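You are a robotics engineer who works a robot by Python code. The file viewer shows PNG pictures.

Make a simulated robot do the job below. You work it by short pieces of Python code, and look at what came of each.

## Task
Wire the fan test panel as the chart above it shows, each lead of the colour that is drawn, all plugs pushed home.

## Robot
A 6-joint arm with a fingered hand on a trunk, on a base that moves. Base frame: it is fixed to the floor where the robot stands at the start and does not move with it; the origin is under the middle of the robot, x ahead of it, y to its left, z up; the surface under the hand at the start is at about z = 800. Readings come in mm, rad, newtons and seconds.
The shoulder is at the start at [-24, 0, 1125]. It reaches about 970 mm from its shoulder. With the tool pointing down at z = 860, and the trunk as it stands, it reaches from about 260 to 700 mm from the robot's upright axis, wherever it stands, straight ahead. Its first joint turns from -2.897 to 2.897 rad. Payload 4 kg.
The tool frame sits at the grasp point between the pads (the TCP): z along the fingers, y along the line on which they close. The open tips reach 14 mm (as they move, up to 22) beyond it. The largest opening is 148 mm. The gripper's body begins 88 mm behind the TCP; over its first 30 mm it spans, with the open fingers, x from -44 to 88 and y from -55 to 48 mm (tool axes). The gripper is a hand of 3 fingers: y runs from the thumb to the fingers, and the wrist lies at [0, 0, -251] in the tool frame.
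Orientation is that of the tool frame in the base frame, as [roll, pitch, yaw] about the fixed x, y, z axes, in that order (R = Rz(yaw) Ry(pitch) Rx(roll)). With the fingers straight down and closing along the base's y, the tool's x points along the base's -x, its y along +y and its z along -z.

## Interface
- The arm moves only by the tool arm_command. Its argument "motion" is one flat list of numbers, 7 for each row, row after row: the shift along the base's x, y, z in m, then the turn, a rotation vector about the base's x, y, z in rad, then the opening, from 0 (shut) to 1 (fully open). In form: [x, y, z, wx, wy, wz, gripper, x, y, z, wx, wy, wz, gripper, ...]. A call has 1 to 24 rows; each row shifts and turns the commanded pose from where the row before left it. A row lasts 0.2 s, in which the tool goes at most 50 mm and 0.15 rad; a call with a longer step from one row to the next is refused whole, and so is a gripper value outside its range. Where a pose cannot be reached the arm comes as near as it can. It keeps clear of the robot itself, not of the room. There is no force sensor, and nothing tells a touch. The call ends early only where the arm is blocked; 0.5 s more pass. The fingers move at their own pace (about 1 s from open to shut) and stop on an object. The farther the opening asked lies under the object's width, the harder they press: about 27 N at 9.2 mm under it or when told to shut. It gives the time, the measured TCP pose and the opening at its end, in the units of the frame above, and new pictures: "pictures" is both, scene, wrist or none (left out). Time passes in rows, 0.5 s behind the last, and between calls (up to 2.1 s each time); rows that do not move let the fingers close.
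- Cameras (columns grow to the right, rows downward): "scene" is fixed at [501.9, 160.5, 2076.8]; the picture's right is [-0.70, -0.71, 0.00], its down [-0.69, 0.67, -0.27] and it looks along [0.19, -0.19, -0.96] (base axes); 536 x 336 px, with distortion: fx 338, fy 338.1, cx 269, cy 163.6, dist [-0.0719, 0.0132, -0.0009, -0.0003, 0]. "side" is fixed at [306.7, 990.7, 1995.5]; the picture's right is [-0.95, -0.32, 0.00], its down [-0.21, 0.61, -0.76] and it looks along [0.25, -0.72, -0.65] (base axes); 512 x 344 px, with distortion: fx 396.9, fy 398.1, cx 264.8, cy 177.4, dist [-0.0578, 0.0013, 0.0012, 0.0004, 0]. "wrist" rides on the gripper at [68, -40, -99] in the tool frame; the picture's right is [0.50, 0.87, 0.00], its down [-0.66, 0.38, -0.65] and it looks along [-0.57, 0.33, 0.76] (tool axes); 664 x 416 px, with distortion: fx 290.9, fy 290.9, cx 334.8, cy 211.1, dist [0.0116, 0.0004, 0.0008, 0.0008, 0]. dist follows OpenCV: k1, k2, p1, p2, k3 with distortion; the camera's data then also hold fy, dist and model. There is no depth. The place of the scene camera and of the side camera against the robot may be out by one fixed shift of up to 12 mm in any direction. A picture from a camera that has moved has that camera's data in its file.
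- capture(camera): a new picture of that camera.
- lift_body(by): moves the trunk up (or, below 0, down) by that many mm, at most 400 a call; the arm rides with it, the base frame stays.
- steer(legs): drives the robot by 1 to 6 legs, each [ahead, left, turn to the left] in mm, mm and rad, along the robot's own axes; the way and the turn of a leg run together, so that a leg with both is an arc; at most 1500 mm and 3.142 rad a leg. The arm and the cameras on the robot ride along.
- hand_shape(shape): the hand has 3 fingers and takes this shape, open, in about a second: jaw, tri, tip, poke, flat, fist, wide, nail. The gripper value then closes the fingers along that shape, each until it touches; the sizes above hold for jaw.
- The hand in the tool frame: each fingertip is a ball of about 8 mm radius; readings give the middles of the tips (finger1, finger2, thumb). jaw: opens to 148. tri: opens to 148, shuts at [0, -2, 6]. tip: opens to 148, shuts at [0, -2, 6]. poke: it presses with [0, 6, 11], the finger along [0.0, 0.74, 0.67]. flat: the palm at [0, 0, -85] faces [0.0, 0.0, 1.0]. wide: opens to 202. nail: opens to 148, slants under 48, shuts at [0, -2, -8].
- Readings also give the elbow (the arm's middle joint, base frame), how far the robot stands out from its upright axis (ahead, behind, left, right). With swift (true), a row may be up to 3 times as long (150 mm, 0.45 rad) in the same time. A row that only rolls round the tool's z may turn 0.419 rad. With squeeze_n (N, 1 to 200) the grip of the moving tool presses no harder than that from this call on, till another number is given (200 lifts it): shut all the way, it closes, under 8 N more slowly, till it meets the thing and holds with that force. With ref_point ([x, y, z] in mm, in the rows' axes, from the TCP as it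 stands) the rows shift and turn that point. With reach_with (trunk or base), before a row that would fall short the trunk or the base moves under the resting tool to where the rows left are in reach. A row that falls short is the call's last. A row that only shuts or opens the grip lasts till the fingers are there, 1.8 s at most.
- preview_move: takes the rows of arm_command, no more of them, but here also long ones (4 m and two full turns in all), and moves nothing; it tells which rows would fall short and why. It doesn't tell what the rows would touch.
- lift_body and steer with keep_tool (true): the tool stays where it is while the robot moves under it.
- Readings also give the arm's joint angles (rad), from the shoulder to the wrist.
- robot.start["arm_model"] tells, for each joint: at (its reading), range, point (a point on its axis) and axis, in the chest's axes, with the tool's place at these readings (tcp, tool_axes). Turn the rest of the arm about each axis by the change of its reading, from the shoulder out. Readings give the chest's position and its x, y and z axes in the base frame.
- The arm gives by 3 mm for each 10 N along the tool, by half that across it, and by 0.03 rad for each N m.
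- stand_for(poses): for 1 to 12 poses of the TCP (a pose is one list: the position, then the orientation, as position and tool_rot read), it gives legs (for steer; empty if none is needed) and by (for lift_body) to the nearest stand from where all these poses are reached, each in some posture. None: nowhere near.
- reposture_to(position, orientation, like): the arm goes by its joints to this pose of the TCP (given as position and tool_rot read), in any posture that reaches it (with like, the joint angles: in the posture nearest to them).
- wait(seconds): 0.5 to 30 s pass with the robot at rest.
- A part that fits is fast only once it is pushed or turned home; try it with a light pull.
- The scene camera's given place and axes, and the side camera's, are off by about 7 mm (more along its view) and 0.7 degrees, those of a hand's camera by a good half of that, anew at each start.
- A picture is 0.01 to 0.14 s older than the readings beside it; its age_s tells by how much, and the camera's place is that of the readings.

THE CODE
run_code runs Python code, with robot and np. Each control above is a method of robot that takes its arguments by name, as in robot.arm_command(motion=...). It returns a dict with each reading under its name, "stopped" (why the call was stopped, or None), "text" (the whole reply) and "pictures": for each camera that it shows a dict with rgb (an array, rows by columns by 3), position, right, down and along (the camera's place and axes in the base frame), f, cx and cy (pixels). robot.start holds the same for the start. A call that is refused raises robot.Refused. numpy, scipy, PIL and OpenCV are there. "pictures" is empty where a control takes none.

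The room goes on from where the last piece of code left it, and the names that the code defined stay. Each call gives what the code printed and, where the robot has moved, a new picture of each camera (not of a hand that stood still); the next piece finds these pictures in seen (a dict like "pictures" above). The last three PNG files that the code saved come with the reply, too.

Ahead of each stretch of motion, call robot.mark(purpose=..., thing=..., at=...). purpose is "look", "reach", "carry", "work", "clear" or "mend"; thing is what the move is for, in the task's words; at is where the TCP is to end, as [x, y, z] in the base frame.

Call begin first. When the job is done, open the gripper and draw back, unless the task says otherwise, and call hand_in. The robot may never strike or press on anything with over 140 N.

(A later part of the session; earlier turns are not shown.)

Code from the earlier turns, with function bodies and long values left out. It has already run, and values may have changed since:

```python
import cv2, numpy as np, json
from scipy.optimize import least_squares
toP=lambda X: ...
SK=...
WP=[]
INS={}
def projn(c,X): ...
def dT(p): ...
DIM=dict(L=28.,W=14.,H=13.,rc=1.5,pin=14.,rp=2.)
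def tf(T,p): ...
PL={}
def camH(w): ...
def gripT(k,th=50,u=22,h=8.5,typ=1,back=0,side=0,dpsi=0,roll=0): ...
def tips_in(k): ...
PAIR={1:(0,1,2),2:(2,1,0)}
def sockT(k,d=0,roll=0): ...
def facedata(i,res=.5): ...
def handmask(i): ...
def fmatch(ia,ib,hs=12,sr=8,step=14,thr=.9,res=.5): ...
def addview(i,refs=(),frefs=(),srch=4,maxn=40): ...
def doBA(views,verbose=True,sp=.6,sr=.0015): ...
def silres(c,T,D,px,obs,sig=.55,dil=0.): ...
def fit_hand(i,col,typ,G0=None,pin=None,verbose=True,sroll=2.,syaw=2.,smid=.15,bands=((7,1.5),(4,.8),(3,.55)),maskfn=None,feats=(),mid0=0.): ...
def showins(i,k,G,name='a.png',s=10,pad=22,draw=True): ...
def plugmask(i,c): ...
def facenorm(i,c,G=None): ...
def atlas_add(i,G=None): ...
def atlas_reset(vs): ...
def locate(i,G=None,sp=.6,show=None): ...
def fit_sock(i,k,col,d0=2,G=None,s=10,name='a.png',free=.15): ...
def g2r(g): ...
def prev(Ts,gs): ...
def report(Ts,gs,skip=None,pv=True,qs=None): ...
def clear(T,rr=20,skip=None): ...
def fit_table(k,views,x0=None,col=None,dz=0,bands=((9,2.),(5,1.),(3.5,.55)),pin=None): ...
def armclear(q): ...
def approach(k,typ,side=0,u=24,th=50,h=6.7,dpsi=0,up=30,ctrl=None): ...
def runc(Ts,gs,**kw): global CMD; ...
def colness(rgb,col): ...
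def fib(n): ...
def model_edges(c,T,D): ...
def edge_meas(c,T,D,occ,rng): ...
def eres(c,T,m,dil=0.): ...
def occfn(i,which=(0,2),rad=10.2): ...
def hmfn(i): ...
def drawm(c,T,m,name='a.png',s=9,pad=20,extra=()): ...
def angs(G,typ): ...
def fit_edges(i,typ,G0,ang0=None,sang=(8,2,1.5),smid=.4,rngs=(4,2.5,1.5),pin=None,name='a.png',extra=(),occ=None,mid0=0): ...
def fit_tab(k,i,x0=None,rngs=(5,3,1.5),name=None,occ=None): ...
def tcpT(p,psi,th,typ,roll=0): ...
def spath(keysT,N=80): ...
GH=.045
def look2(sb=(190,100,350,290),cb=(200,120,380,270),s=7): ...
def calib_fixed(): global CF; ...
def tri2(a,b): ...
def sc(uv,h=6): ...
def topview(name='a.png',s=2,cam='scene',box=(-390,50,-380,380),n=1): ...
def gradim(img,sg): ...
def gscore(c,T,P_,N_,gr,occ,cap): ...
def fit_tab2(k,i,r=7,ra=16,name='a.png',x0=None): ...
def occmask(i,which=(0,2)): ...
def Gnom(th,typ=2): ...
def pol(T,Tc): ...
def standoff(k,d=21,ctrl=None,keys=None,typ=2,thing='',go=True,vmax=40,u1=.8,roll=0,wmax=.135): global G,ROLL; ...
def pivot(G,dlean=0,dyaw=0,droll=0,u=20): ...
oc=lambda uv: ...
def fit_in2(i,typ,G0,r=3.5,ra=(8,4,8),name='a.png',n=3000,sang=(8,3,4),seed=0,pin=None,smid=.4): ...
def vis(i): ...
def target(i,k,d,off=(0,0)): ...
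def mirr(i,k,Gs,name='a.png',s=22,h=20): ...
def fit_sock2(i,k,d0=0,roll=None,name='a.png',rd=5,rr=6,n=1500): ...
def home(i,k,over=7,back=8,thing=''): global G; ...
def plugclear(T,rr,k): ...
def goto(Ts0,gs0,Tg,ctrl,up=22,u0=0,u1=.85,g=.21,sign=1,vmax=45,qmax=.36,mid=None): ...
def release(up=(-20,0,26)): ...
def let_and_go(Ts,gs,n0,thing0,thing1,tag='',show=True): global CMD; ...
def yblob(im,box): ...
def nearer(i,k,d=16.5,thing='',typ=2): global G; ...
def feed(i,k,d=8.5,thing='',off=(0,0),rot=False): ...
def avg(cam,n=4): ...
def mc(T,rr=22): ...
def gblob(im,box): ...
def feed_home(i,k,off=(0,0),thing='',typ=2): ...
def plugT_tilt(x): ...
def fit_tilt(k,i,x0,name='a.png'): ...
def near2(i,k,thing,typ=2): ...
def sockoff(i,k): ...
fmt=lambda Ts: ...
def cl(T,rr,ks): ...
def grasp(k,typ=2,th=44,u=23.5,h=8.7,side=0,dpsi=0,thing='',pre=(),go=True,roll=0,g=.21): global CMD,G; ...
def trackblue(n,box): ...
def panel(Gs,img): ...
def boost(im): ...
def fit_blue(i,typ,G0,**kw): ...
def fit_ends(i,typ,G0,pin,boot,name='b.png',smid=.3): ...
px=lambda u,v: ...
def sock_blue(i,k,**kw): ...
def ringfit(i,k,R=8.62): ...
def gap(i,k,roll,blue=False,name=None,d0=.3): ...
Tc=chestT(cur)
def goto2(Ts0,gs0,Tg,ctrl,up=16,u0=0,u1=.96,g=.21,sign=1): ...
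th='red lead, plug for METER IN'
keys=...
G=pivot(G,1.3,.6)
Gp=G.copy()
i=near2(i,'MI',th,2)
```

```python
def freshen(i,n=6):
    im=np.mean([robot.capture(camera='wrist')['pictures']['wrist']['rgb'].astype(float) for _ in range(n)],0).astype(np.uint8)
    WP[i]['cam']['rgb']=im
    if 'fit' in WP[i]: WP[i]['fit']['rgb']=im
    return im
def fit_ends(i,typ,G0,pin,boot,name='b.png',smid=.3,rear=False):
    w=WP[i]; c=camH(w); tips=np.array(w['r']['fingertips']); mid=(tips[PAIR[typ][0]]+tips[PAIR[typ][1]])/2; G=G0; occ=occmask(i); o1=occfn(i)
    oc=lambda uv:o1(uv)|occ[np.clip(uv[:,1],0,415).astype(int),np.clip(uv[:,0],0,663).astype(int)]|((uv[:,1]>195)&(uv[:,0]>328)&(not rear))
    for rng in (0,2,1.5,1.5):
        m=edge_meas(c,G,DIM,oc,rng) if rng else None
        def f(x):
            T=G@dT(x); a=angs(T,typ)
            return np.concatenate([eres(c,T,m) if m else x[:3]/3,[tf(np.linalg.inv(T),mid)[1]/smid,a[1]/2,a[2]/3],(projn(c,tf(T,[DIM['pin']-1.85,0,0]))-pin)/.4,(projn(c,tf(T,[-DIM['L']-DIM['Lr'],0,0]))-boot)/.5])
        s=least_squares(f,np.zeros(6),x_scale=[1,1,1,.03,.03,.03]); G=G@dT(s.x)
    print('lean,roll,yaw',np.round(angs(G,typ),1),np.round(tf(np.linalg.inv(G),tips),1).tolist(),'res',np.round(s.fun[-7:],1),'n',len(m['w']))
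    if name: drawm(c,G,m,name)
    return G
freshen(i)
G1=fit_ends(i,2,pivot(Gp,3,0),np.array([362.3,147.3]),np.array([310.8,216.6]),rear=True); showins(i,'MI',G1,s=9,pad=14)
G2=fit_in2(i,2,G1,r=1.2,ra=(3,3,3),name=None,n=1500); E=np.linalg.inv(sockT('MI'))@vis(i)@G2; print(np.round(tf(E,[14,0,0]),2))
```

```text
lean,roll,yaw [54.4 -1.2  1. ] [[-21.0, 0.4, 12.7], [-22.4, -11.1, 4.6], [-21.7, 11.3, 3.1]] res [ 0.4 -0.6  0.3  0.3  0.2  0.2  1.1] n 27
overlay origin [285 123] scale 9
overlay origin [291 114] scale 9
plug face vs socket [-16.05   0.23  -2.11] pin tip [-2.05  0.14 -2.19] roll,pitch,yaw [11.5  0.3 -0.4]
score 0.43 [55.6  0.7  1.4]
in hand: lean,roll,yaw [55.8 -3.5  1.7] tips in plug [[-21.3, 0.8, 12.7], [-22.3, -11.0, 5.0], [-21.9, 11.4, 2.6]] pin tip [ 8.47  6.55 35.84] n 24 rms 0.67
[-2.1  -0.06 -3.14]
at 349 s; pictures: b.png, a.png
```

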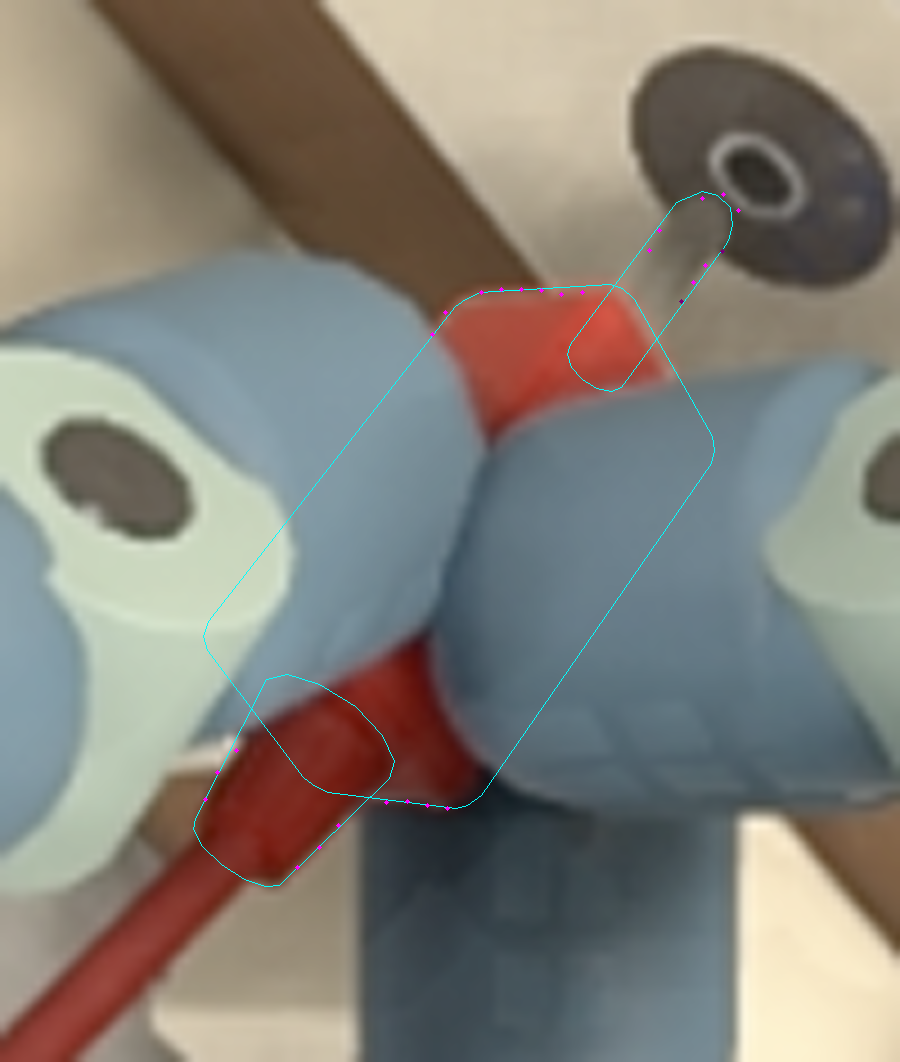

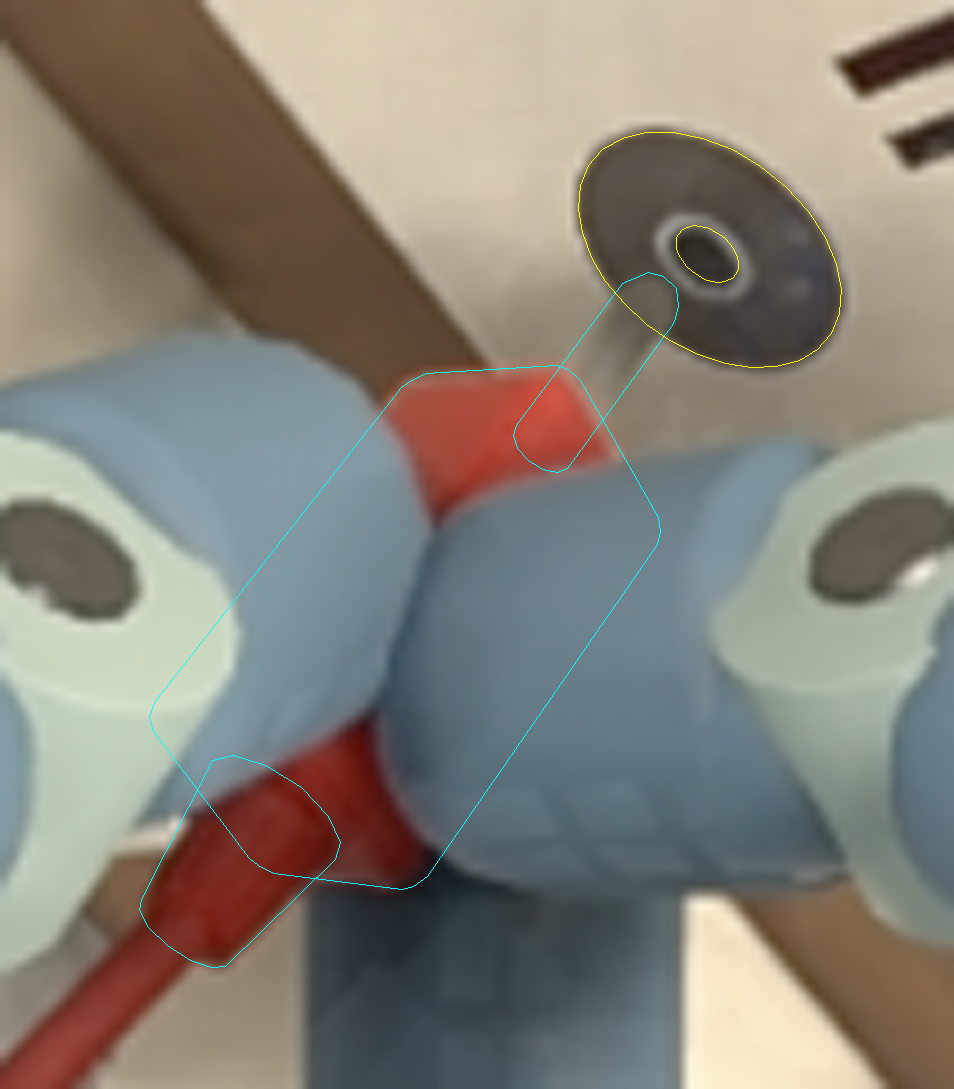

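```python
G=pivot(G1,.7,.3); Gp=G.copy()
Te=target(i,'MI',15.8); Ts=[Te,Te]; gs=[GH]*2
Ts=[Te]; gs=[GH]
if report(Ts,gs):
    robot.mark(purpose='carry',thing=th,at=Te[:3,3].tolist())
    i=runc(Ts,gs,tag='at MI'); freshen(i,4); locate(i,G); showins(i,'MI',G,s=9,pad=14); mirr(i,'MI',[G],name='b.png',s=14)
    G2=fit_in2(i,2,G,r=1.2,ra=(3,3,3),name=None,n=1500); E=np.linalg.inv(sockT('MI'))@vis(i)@G2; print(np.round(tf(E,[14,0,0]),2))
```

```text
1 rows; q end [14.  6. 92. 53. 25. 13.] max step [0. 0. 0. 1. 0. 0.] margin [150.  90.  55. 111.  90. 159.]
clear {'up': (18.9, 0, 0)}
every row is in reach
view 133 t 349.3 TCP_P [ -38.   -58.5 1039.9] err [ 0.2 -0.4  0.1] [-0.15 -0.29  0.17] q [14.  6. 92. 55. 25. 11.] w 18.9 [[1.0, 1.0, -0.5], [-11.3, 6.9, 3.1], [-0.3, -12.6, 4.5]]
locate: nudge [ 0.25  0.58 -0.05] pts 4070 rms 0.113
overlay origin [292 114] scale 9
plug face vs socket [-16.27  -0.34   0.31] pin tip [-2.27 -0.33  0.24] roll,pitch,yaw [11.8  0.3  0.1]
score 0.41 [53.7 -0.8  0.4]
in hand: lean,roll,yaw [56.6 -1.   2. ] tips in plug [[-21.7, 0.5, 13.0], [-22.5, -11.0, 4.8], [-22.2, 11.4, 3.5]] pin tip [ 7.81  6.64 36.42] n 24 rms 0.68
[-2.12 -1.03 -1.17]
at 349 s; pictures: scene, wrist, side, a.png, b.png
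```

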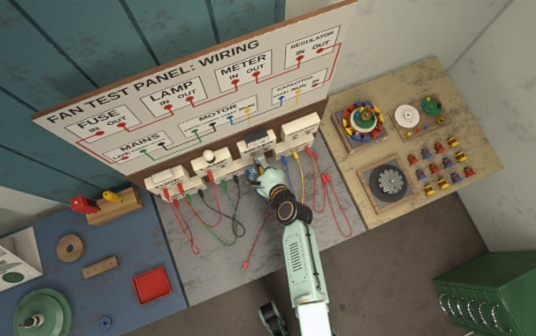

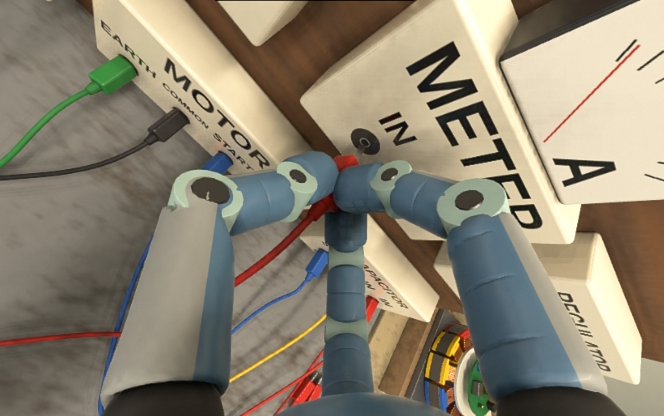

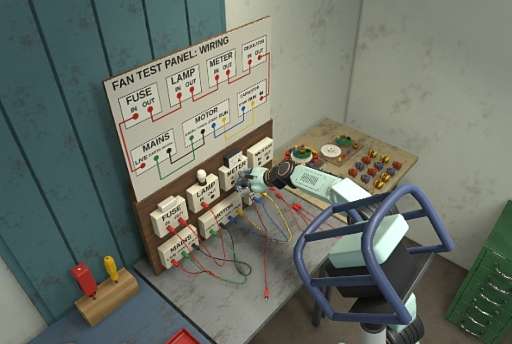

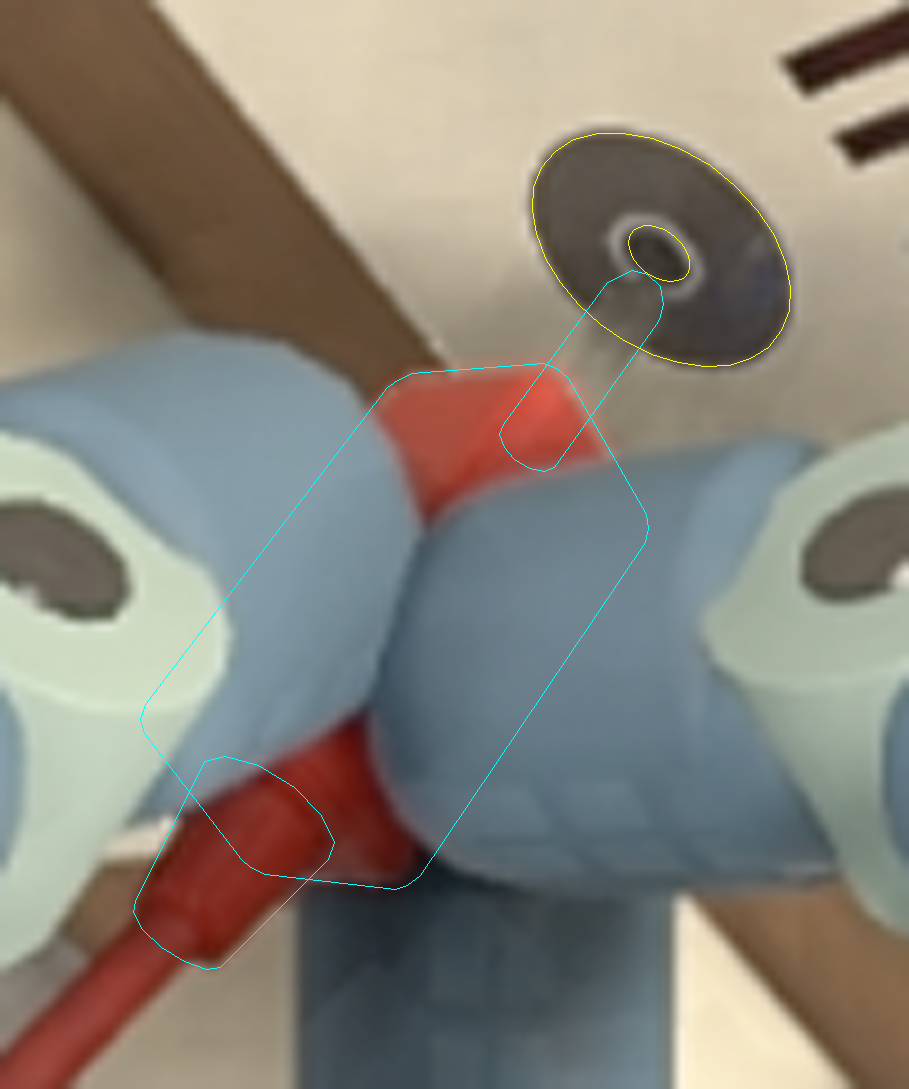

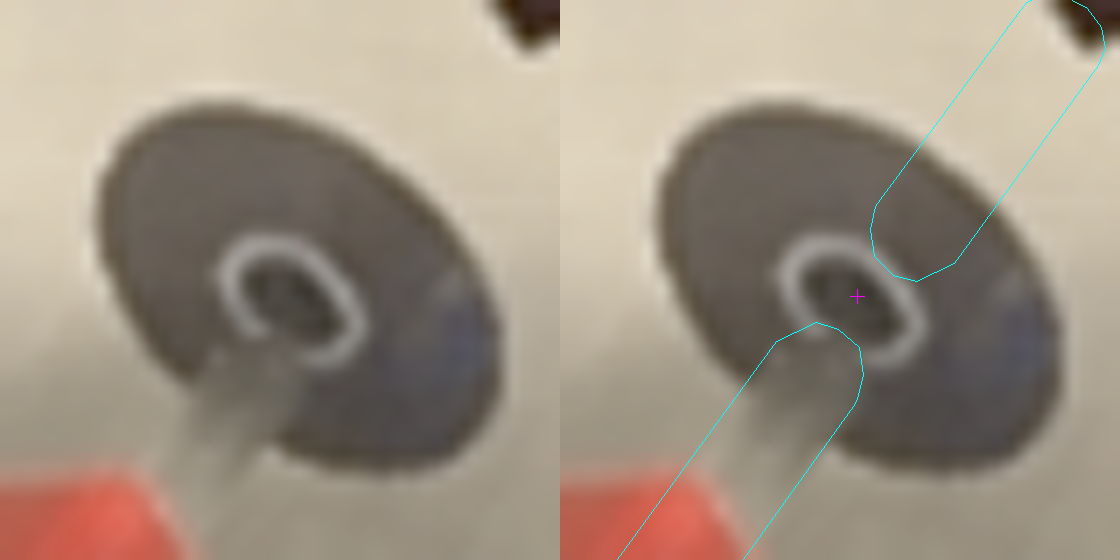

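```python
i=feed_home(i,'MI',(.3,.5),th,2)
if WP[i]['tag'].startswith('home'): gap(i,'MI',12,False,'b.png')
```

```text
4 rows; q end [14.  7. 90. 52. 25. 14.] max step [0. 0. 1. 2. 0. 2.] margin [150.  90.  55. 111.  90. 158.]
clear {'up': (11.1, 0, 3)}
every row is in reach
view 134 t 350.6 TCP_P [ -30.9  -57.9 1040. ] err [-0.4 -0.4 -0.1] [-0.16 -0.21  0.16] q [14.  7. 90. 53. 25. 13.] w 19.3 [[2.5, 0.0, -1.4], [-11.3, 6.9, 3.1], [-0.6, -12.8, 3.3]]
locate: nudge [-0.14  0.73  0.53] pts 3370 rms 0.114
overlay origin [292 124] scale 9
plug face vs socket [-9.56  0.47  0.95] pin tip [4.44 0.49 0.87] roll,pitch,yaw [11.8  0.3  0.1]
score 0.43 [52.5  0.8 -0.8]
in hand: lean,roll,yaw [52.   2.4 -1.7] tips in plug [[-20.4, 1.7, 14.0], [-22.5, -10.8, 4.0], [-22.0, 11.6, 4.4]] pin tip [10.76  6.16 34.35] n 23 rms 0.70
lag -1.0 face now [-9.8  0.6  2.1]
not sure that it is in
at 351 s; pictures: scene, wrist, side, a.png
```

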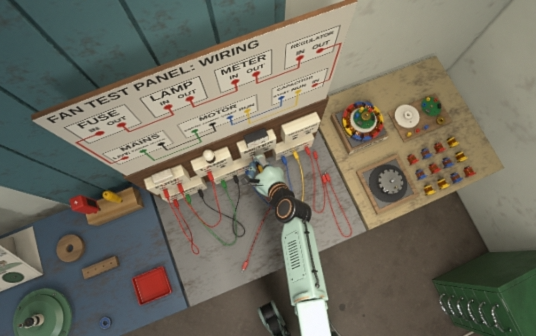

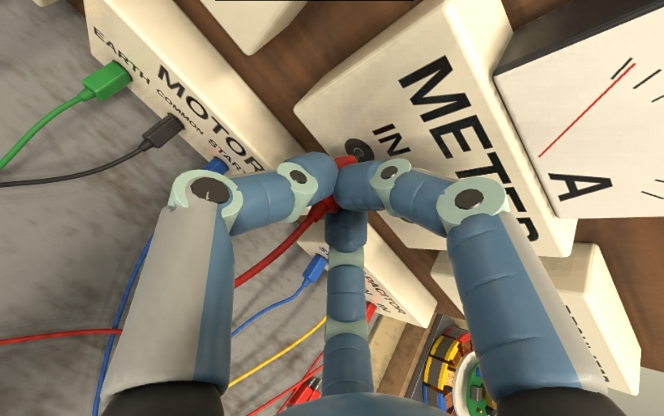

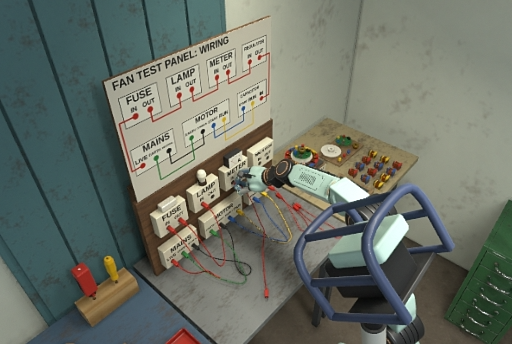

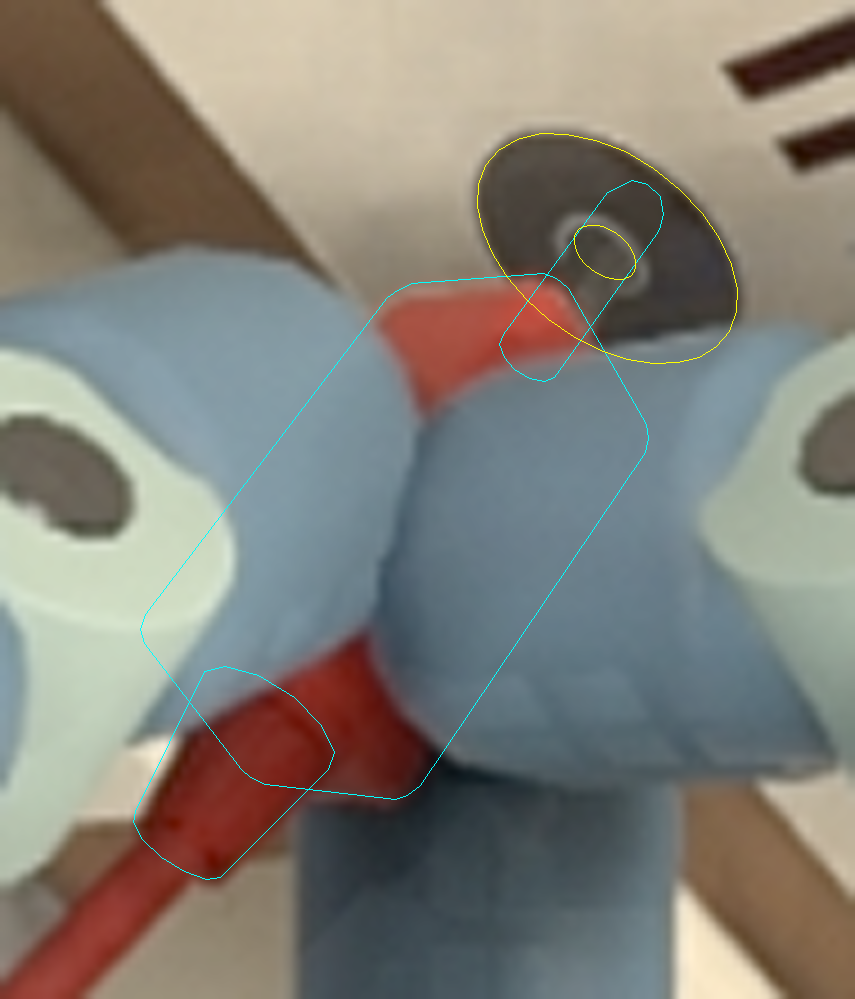

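```python
i=home(i,'MI',over=6.8,back=8.5,thing='push home, light pull: '+th); gap(i,'MI',12,False,'b.png')
topview('c.png',s=2.2,n=5,box=(-380,30,-250,260))
```

```text
7 rows; q end [14.  8. 88. 51. 25. 16.] max step [0. 1. 2. 2. 0. 2.] margin [150.  92.  58. 113.  90. 155.]
clear {'up': (-5.2, 0, 2), 'board': (30.8, 0, 2)}
every row is in reach
view 135 t 352.5 TCP_P [ -21.9  -58.1 1040. ] err [ 0.7 -0.6 -0. ] [-0.21 -0.4   0.16] q [14.  8. 89. 52. 25. 14.] w 19.4 [[1.6, -0.1, -1.9], [-11.3, 6.9, 3.1], [-0.6, -12.8, 3.3]]
locate: nudge [0.27 0.98 0.83] pts 2315 rms 0.111
by the hand [-0.1  0.5  1.4]
plug in MI gap -0.17 off -0.03 0.04 roll 10.5 pitch -0.0 yaw 1.4 n 19 rms 0.72
overlay origin [286 124] scale 9
MI view 135 ring off [0.17 0.16] n 20 sd 0.07 -> plug in MI gap 0.00 off -0.08 0.07 roll 10.4 pitch 0.0 yaw 1.4 n 19 rms 0.73
overlay origin [286 124] scale 9
at 352 s; pictures: scene, wrist, side, a.png, b.png, c.png
```

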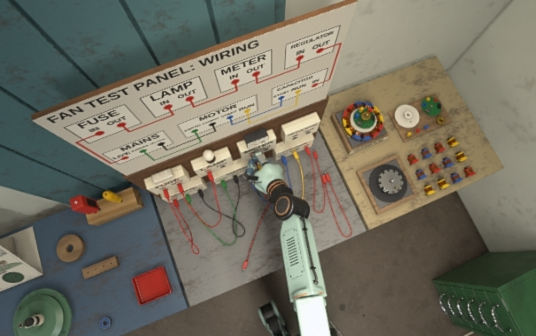

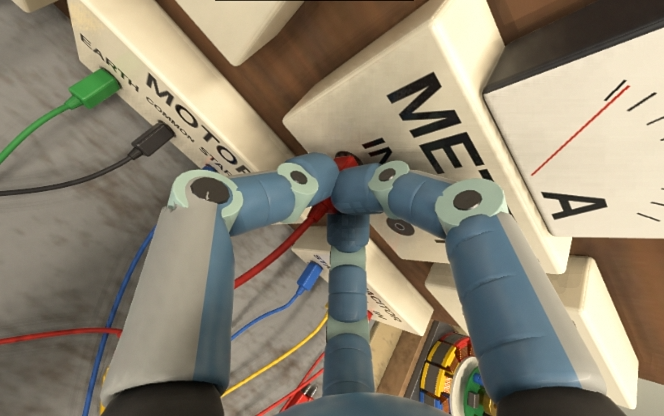

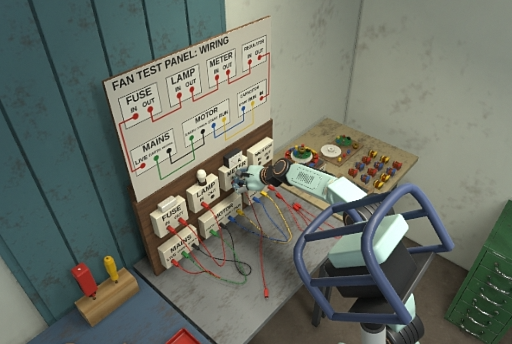

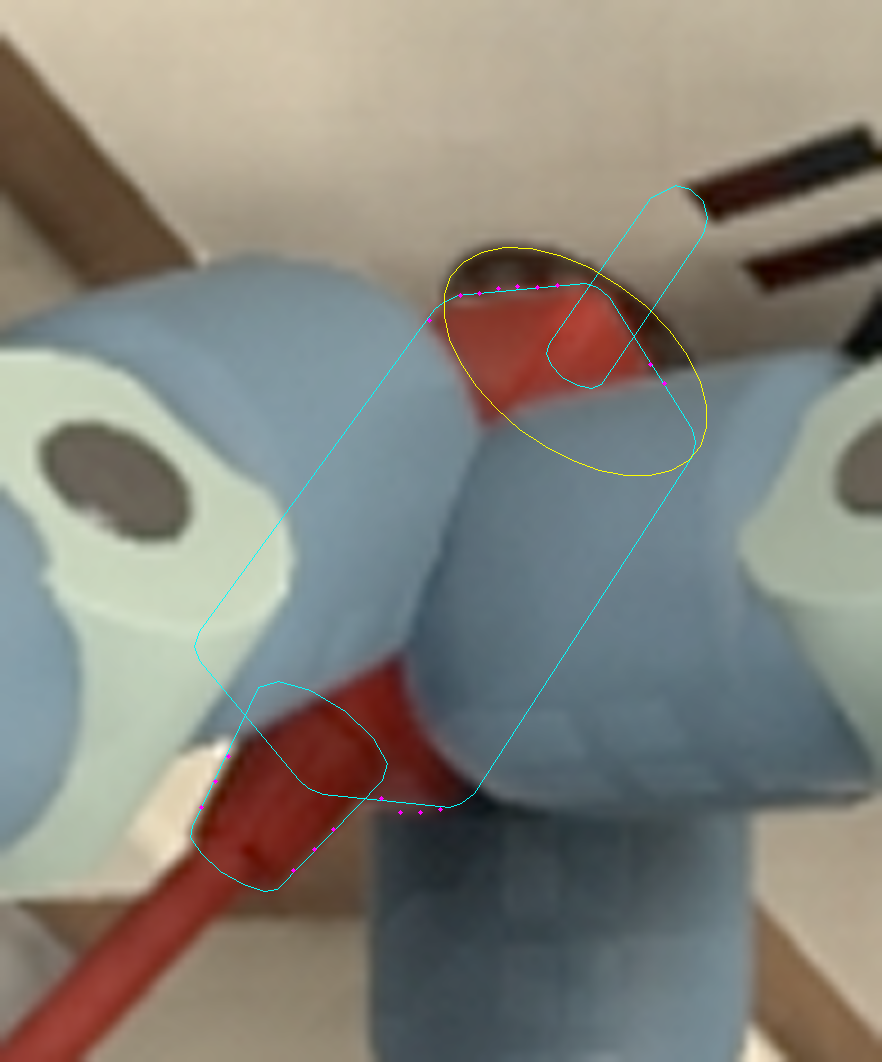

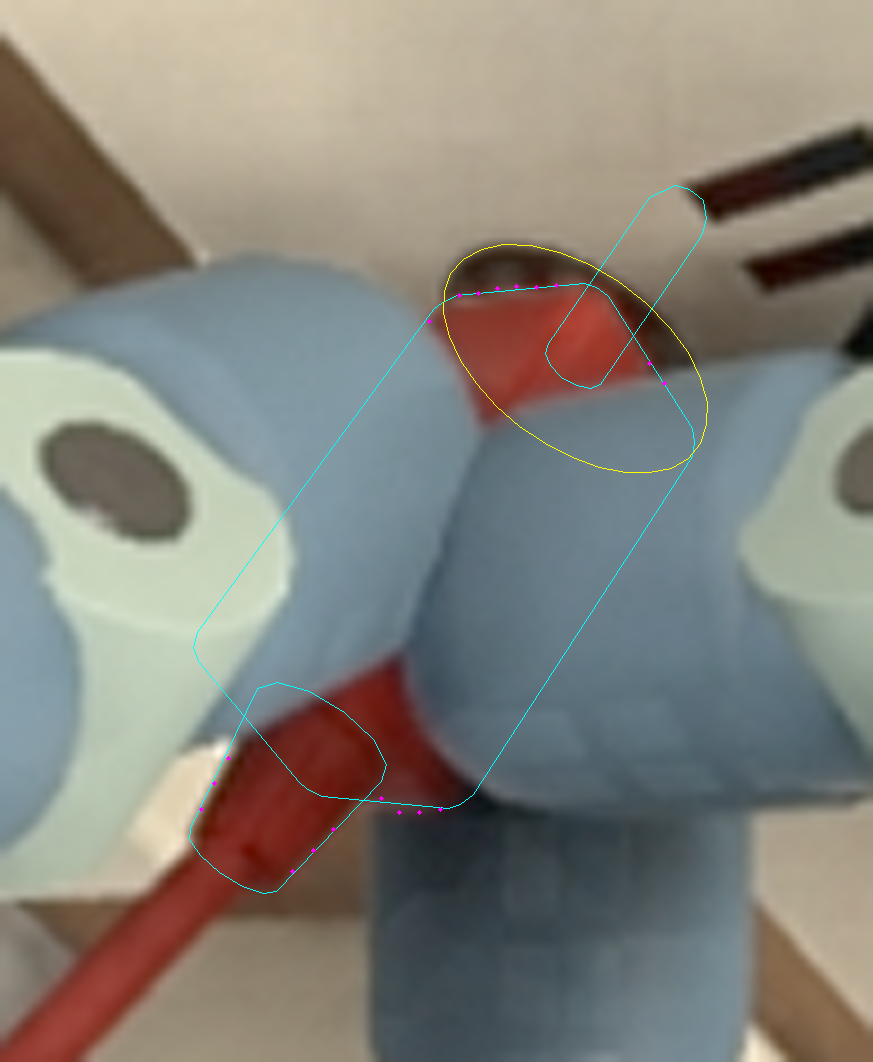

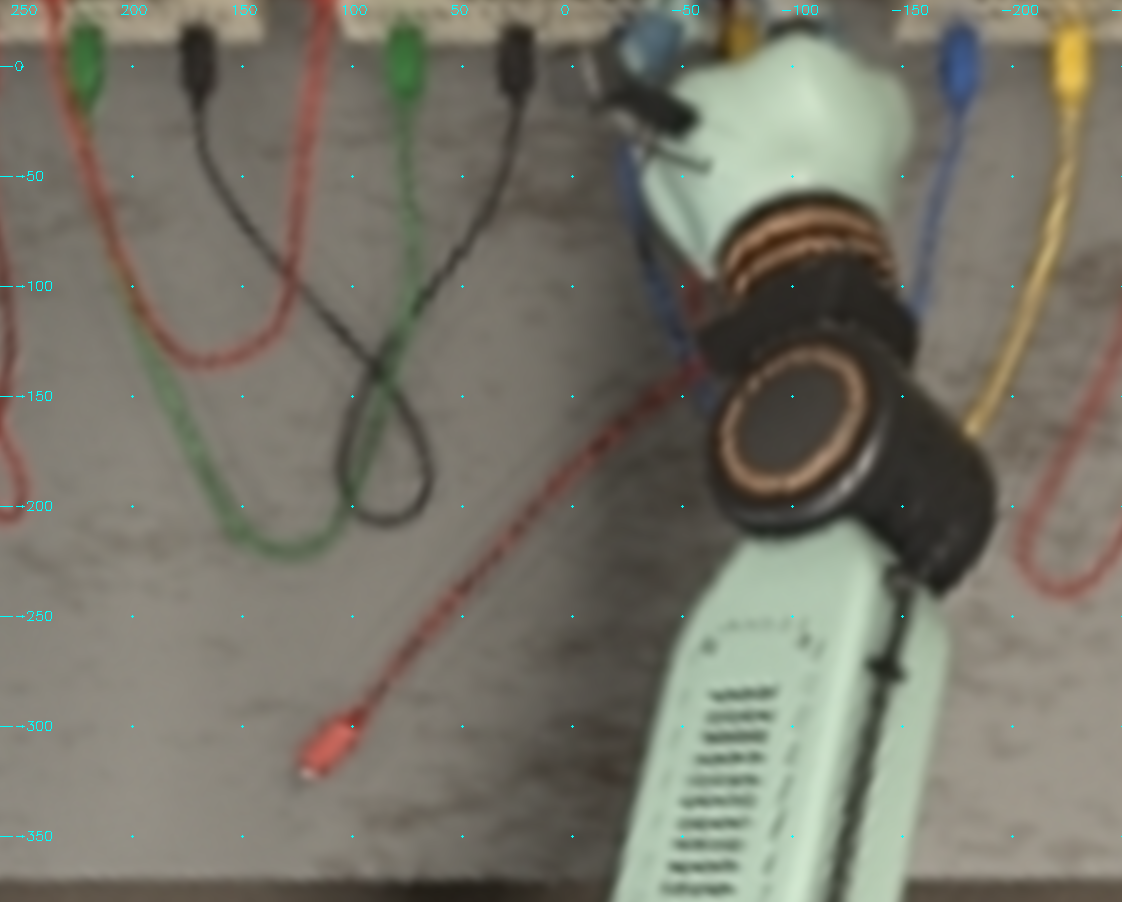

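```python
INS['MI']='R'; PL['R4b']=np.array([-320.,120.,136.])
Ts0,gs0=release()
Tg=gripT('R4b',th=41,u=23.5,h=25,typ=2,back=6,dpsi=-5)
Ts,gs=goto2(Ts0,gs0,Tg,[[-200,-50,1110],[-305,70,990]])
print(fmt(Ts)); print([pol(T,Tc) for T in Ts])
print([np.round(toP(T[:3,3]-251*T[:3,2])).astype(int).tolist() for T in Ts[-8:]])
r=let_and_go(Ts,gs,3,'red plug in METER IN','red lead, plug for LAMP OUT','over R4b')
if r:
    j,i=r; locate(j); gap(j,'MI',11,False,'b.png'); locate(i); fit_tab2('R4b',i,8,16); print(PL['R4b'],tips_in('R4b'))
```

```text
[[-23, -57, 1040], [-29, -57, 1041], [-49, -63, 1067], [-73, -60, 1072], [-108, -52, 1076], [-134, -44, 1074], [-156, -35, 1070], [-175, -26, 1064], [-192, -16, 1057], [-207, -7, 1048], [-221, 3, 1038], [-233, 12, 1028], [-245, 22, 1016], [-255, 31, 1004], [-264, 41, 990], [-273, 50, 976], [-281, 60, 960], [-288, 69, 943], [-294, 78, 924], [-298, 88, 902], [-301, 97, 874], [-302, 103, 854], [-302, 103, 843], [-302, 103, 838]]
['25/51/16', '25/51/15', '28/49/17', '30/48/13', '33/47/7', '37/46/0', '41/45/-6', '44/43/-13', '48/42/-19', '51/41/-25', '55/40/-31', '58/38/-37', '61/37/-43', '65/36/-49', '68/35/-55', '71/34/-60', '74/33/-65', '77/32/-71', '80/31/-76', '83/30/-81', '85/29/-85', '86/29/-86', '84/29/-87', '84/29/-87']
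[[-287, -62, 1180], [-269, -56, 1160], [-249, -48, 1136], [-228, -39, 1107], [-205, -27, 1069], [-194, -21, 1043], [-194, -21, 1033], [-194, -21, 1027]]
after letting go {'table': (18.7, 10, 21), 'up': (23.9, 0, 0), 'MI': (19.2, 10, 0)}
24 rows; q end [  4.  21.  95.  29.  84. -87.] max step [2. 6. 4. 2. 4. 7.] margin [145.  73.  42. 113.  29.  85.]
clear {'table': (19.7, 10, 23), 'up': (3.1, 0, 0), 'board': (39.1, 0, 0), 'MI': (-2.8, 10, 0)}
every row is in reach
view 136 t 353.6 TCP_P [ -47.8  -63.2 1065.8] err [ 0.8 -0.3 -0.7] [-0.19 -0.25  0.15] q [16.  4. 91. 50. 28. 16.] w 28.6 [[13.2, 7.6, 1.8], [-17.4, 10.8, 5.5], [-0.2, -19.6, 4.9]]
view 137 t 358.3 TCP_P [-301.7  102.6  836.4] err [ 0.1 -0.3 -1.3] [0.38 0.37 0.09] q [  5.  21.  95.  29.  84. -87.] w 30.1 [[20.6, 11.2, 6.2], [-20.2, 12.2, 5.8], [0.1, -24.4, 5.6]]
locate: nudge [0.09 0.85 0.91] pts 2644 rms 0.110
MI view 136 ring off [0.05 0.03] n 27 sd 0.05 -> plug in MI gap 0.50 off 0.15 -0.10 roll 7.5 pitch -0.1 yaw 0.8 n 34 rms 0.73
overlay origin [280 101] scale 9
few face points
score 0.51 [-318.9  121.1  132. ]
R4b [-318.7  119.6  135.3] n 49 rms 0.47
overlay origin [256  94] scale 7
[-318.72090073  119.6193782   135.26562291] [[ -2.5  -0.9  47. ]
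 [-30.3 -20.2  24.2]
 [-27.9  21.6  23.9]]
at 358 s; pictures: scene, wrist, side, b.png, a.png
```

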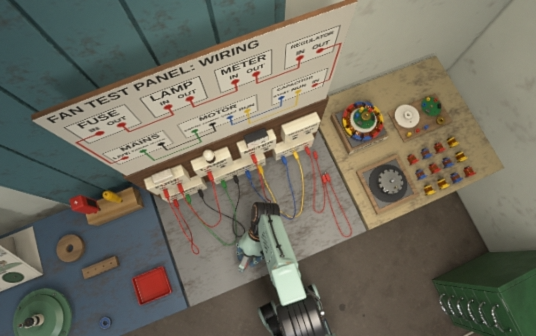

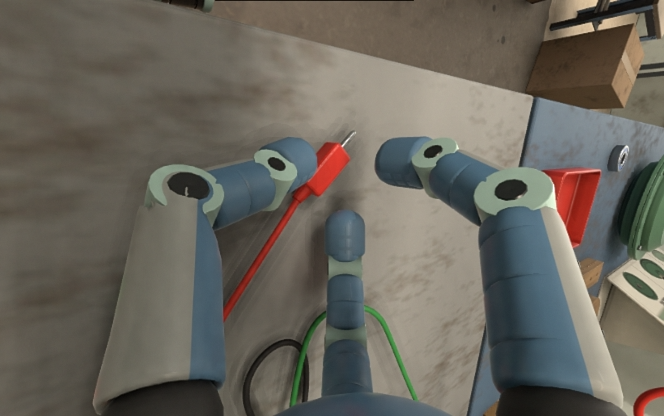

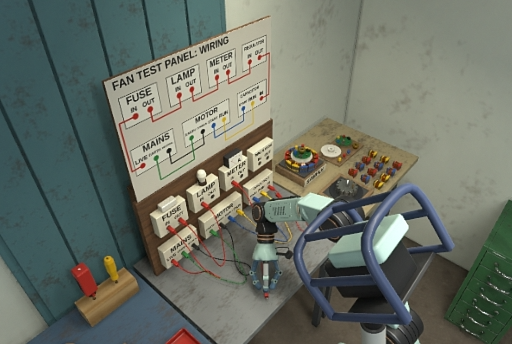

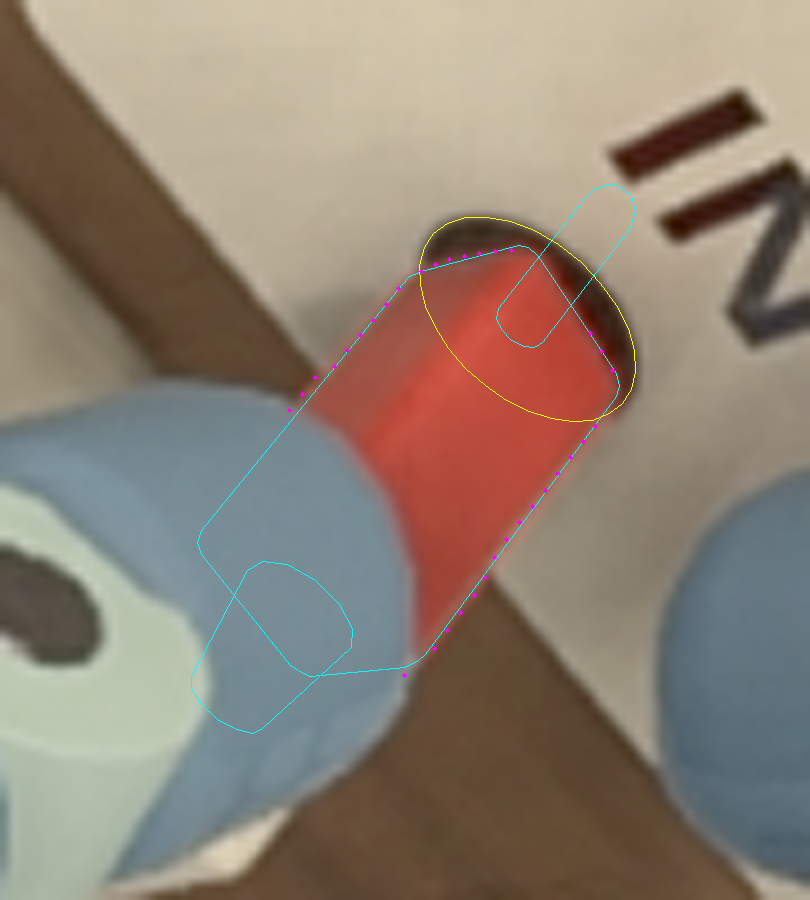

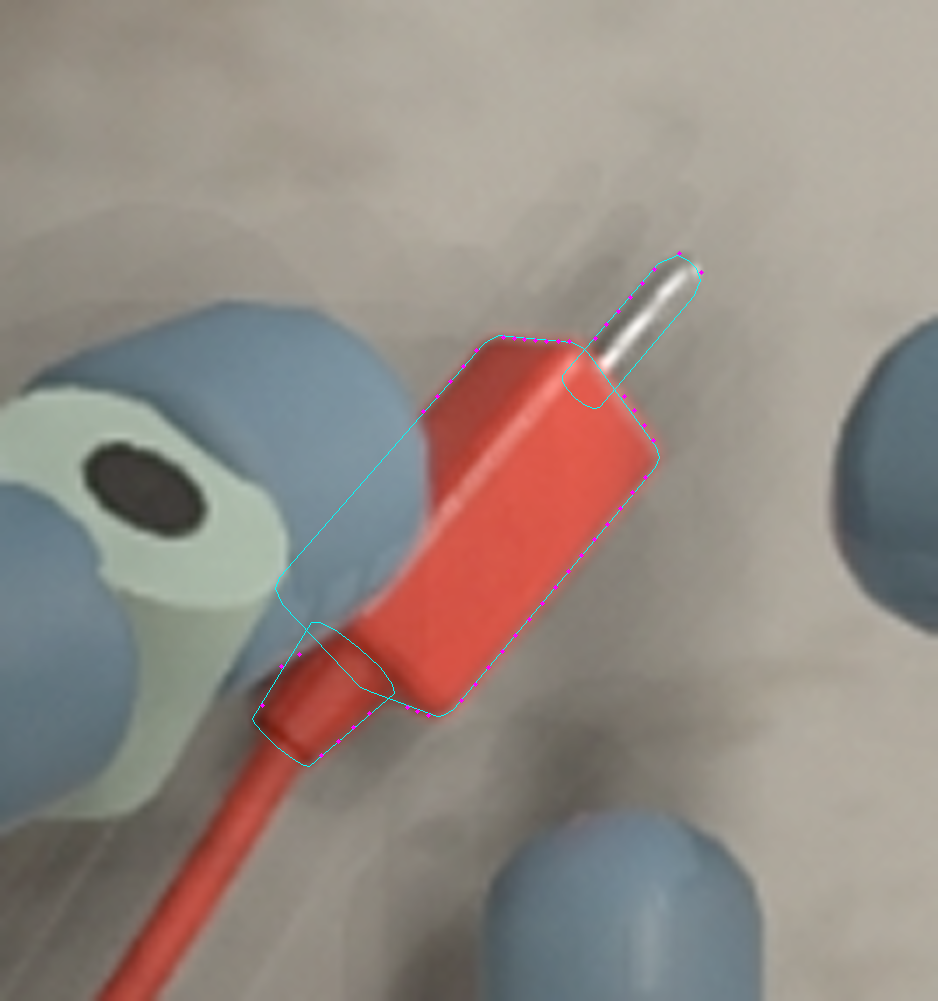

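```python
th='red lead, plug for LAMP OUT'
i=grasp('R4b',typ=2,th=43,u=24,h=8.7,dpsi=-3,thing=th)
G=pivot(G,+9,0)
keys=[tcpT([-300,103,850],128,43,2),tcpT([-275,90,930],100,42,2,3),tcpT([-215,65,1005],55,44,2,10),tcpT([-125,48,1038],14,49,2,20)]
print([pol(T,Tc) for T in keys]); print([(r,pol(sockT('LO',0,r)@np.linalg.inv(G),Tc)) for r in (-15,-10,0,10,20,25,30)])
standoff('LO',d=21,keys=keys,typ=2,thing=th,roll=25,vmax=42,wmax=.148,go=False)
```

```text
6 rows; q end [  4.  23.  95.  29.  83. -89.] max step [0. 1. 0. 0. 1. 1.] margin [160.  95.  52. 135.  31.  83.]
clear {'table': (1.9, 20, 3)}
every row is in reach
view 138 t 359.9 TCP_P [-305.2  105.4  819. ] err [-0.8 -0.6  1.2] [ 0.21  0.33 -0.06] q [  4.  23.  95.  29.  83. -89.] w 14.8 [[4.3, 2.2, 0.0], [-11.0, 8.0, 4.9], [0.1, -12.7, 4.3]]
[[-16.    0.6  22. ]
 [-21.  -11.8  11.3]
 [-20.6  11.7  11.3]]
score 0.49 [43.8  3.1 -6.6]
in hand: lean,roll,yaw [47.2 -0.1 -2.9] tips in plug [[-16.8, 0.7, 14.8], [-20.9, -11.8, 3.9], [-20.7, 11.6, 3.7]] pin tip [13.53  6.42 32.66] n 26 rms 0.84
overlay origin [285 119] scale 9
['86/31/-86', '83/40/-64', '69/53/-28', '39/59/8']
[(-15, '23/-61/112'), (-10, '20/-53/108'), (0, '15/-30/93'), (10, '13/7/65'), (20, '15/43/37'), (25, '18/56/27'), (30, '20/66/21')]
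at home {'table': (211.5, 14), 'low': (88.8, 11), 'up': (2.8, 0), 'board': (38.8, 0), 'right': (404.4, 33), 'cI': (290.9, 14), 'mC': (137.6, 12), 'cR': (250.5, 14), 'neut': (180.3, 22), 'earth': (206.5, 22), 'mE': (143.7, 12), 'live': (239.3, 22), 'FI': (148.7, 24), 'FO': (102.5, 24), 'LI': (10.6, 22), 'mR': (155.9, 14), 'cS': (213.3, 14), 'mS': (141.4, 13), 'MI': (52.1, 14)} 18/56/27
21 rows; q end [ 4.  4. 97. 60. 17. 23.] max step [3. 4. 2. 3. 9. 7.] margin [147.  81.  45. 102.  29.  85.]
clear {'table': (25.4, 20, 0), 'up': (23.8, 0, 20), 'LI': (19.0, 21, 20)}
every row is in reach
at 360 s; pictures: scene, wrist, side, a.png
```

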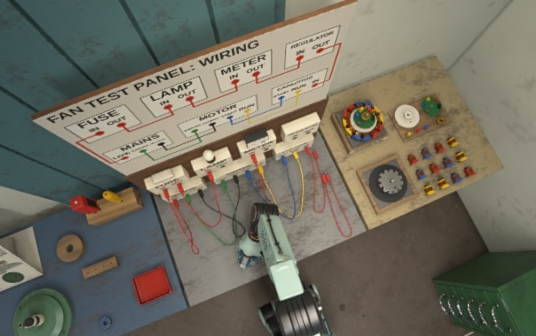

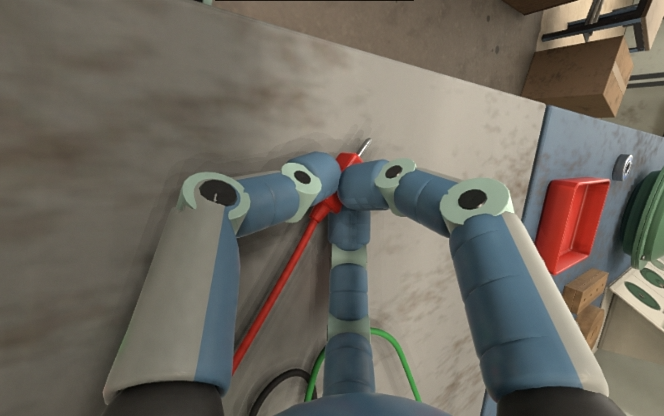

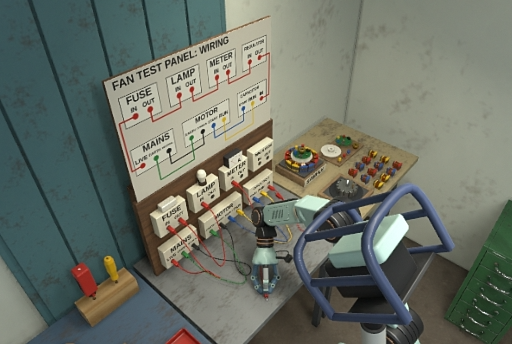

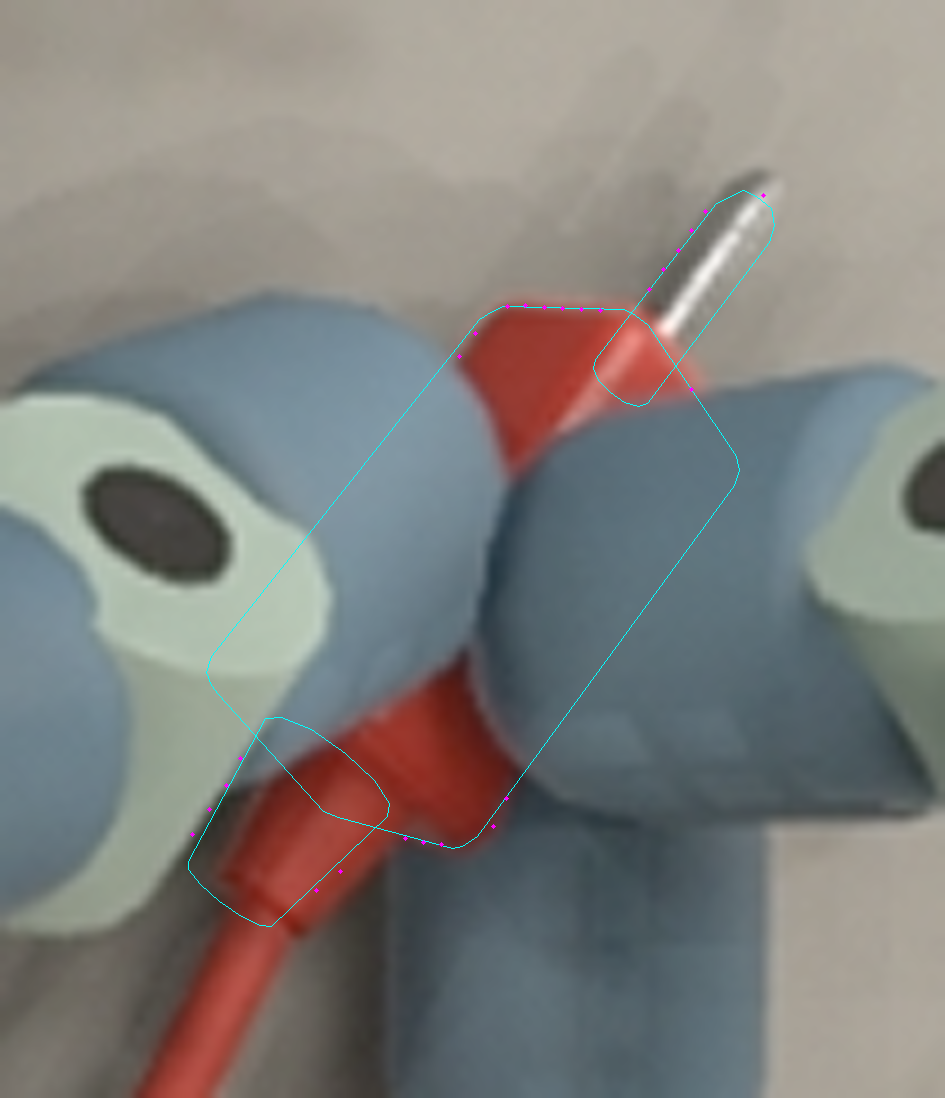

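```python
G=pivot(G,-1.5,-1.5)
i=standoff('LO',d=22,keys=keys,typ=2,thing=th,roll=25,vmax=42,wmax=.148)
if i: print(np.round(np.array(ringfit(i,'LO')[:2])-SK['LO'],2)); sockoff(i,'LO'); gap(i,'LI',-4,False,None)
```

```text
at home {'table': (212.1, 14), 'low': (88.7, 11), 'up': (2.3, 0), 'board': (38.3, 0), 'right': (399.8, 33), 'cI': (289.6, 14), 'mC': (137.9, 12), 'cR': (249.3, 14), 'neut': (180.8, 22), 'earth': (207.1, 22), 'mE': (144.2, 12), 'live': (239.9, 22), 'FI': (150.5, 24), 'FO': (104.3, 24), 'LI': (11.3, 22), 'mR': (155.4, 14), 'cS': (212.2, 14), 'mS': (141.5, 13), 'MI': (49.9, 14)} 21/56/26
20 rows; q end [ 5.  4. 96. 60. 20. 22.] max step [3. 4. 2. 3. 9. 7.] margin [147.  80.  44. 102.  29.  85.]
clear {'table': (26.5, 20, 0), 'up': (24.3, 0, 19), 'LI': (20.0, 21, 19)}
every row is in reach
view 139 t 364.4 TCP_P [ -43.9   41.4 1037.1] err [-0.3 -0.6 -1.4] [-0.05 -0.59  0.02] q [ 5.  4. 97. 63. 20. 19.] w 14.4 [[5.6, 2.0, 2.9], [-11.7, 7.0, 3.9], [-0.9, -13.5, 3.8]]
score 0.46 [49.9 -0.2 -2. ]
in hand: lean,roll,yaw [51.3 -0.  -1.9] tips in plug [[-14.4, 1.4, 13.5], [-21.8, -11.3, 3.2], [-21.7, 11.8, 2.5]] pin tip [11.6   6.02 33.52] n 28 rms 0.64
overlay origin [286 121] scale 9
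locate: nudge [0.4  0.35 0.59] pts 1918 rms 0.094
overlay origin [284  96] scale 10
plug face vs socket [-22.5   -0.71   0.85] pin tip [-8.53 -0.96  1.79] roll,pitch,yaw [25.2 -3.8 -1. ]
[-0.42  0.06]
socket seen at [-0.87 -0.19] R 8.65 n 34 rms 0.15
LI view 139 ring off [0.31 0.  ] n 26 sd 0.04 -> plug in LI gap 0.76 off -0.34 0.08 roll -4.0 pitch -0.9 yaw -0.3 n 53 rms 0.69
at 364 s; pictures: scene, wrist, side, b.png, a.png
```

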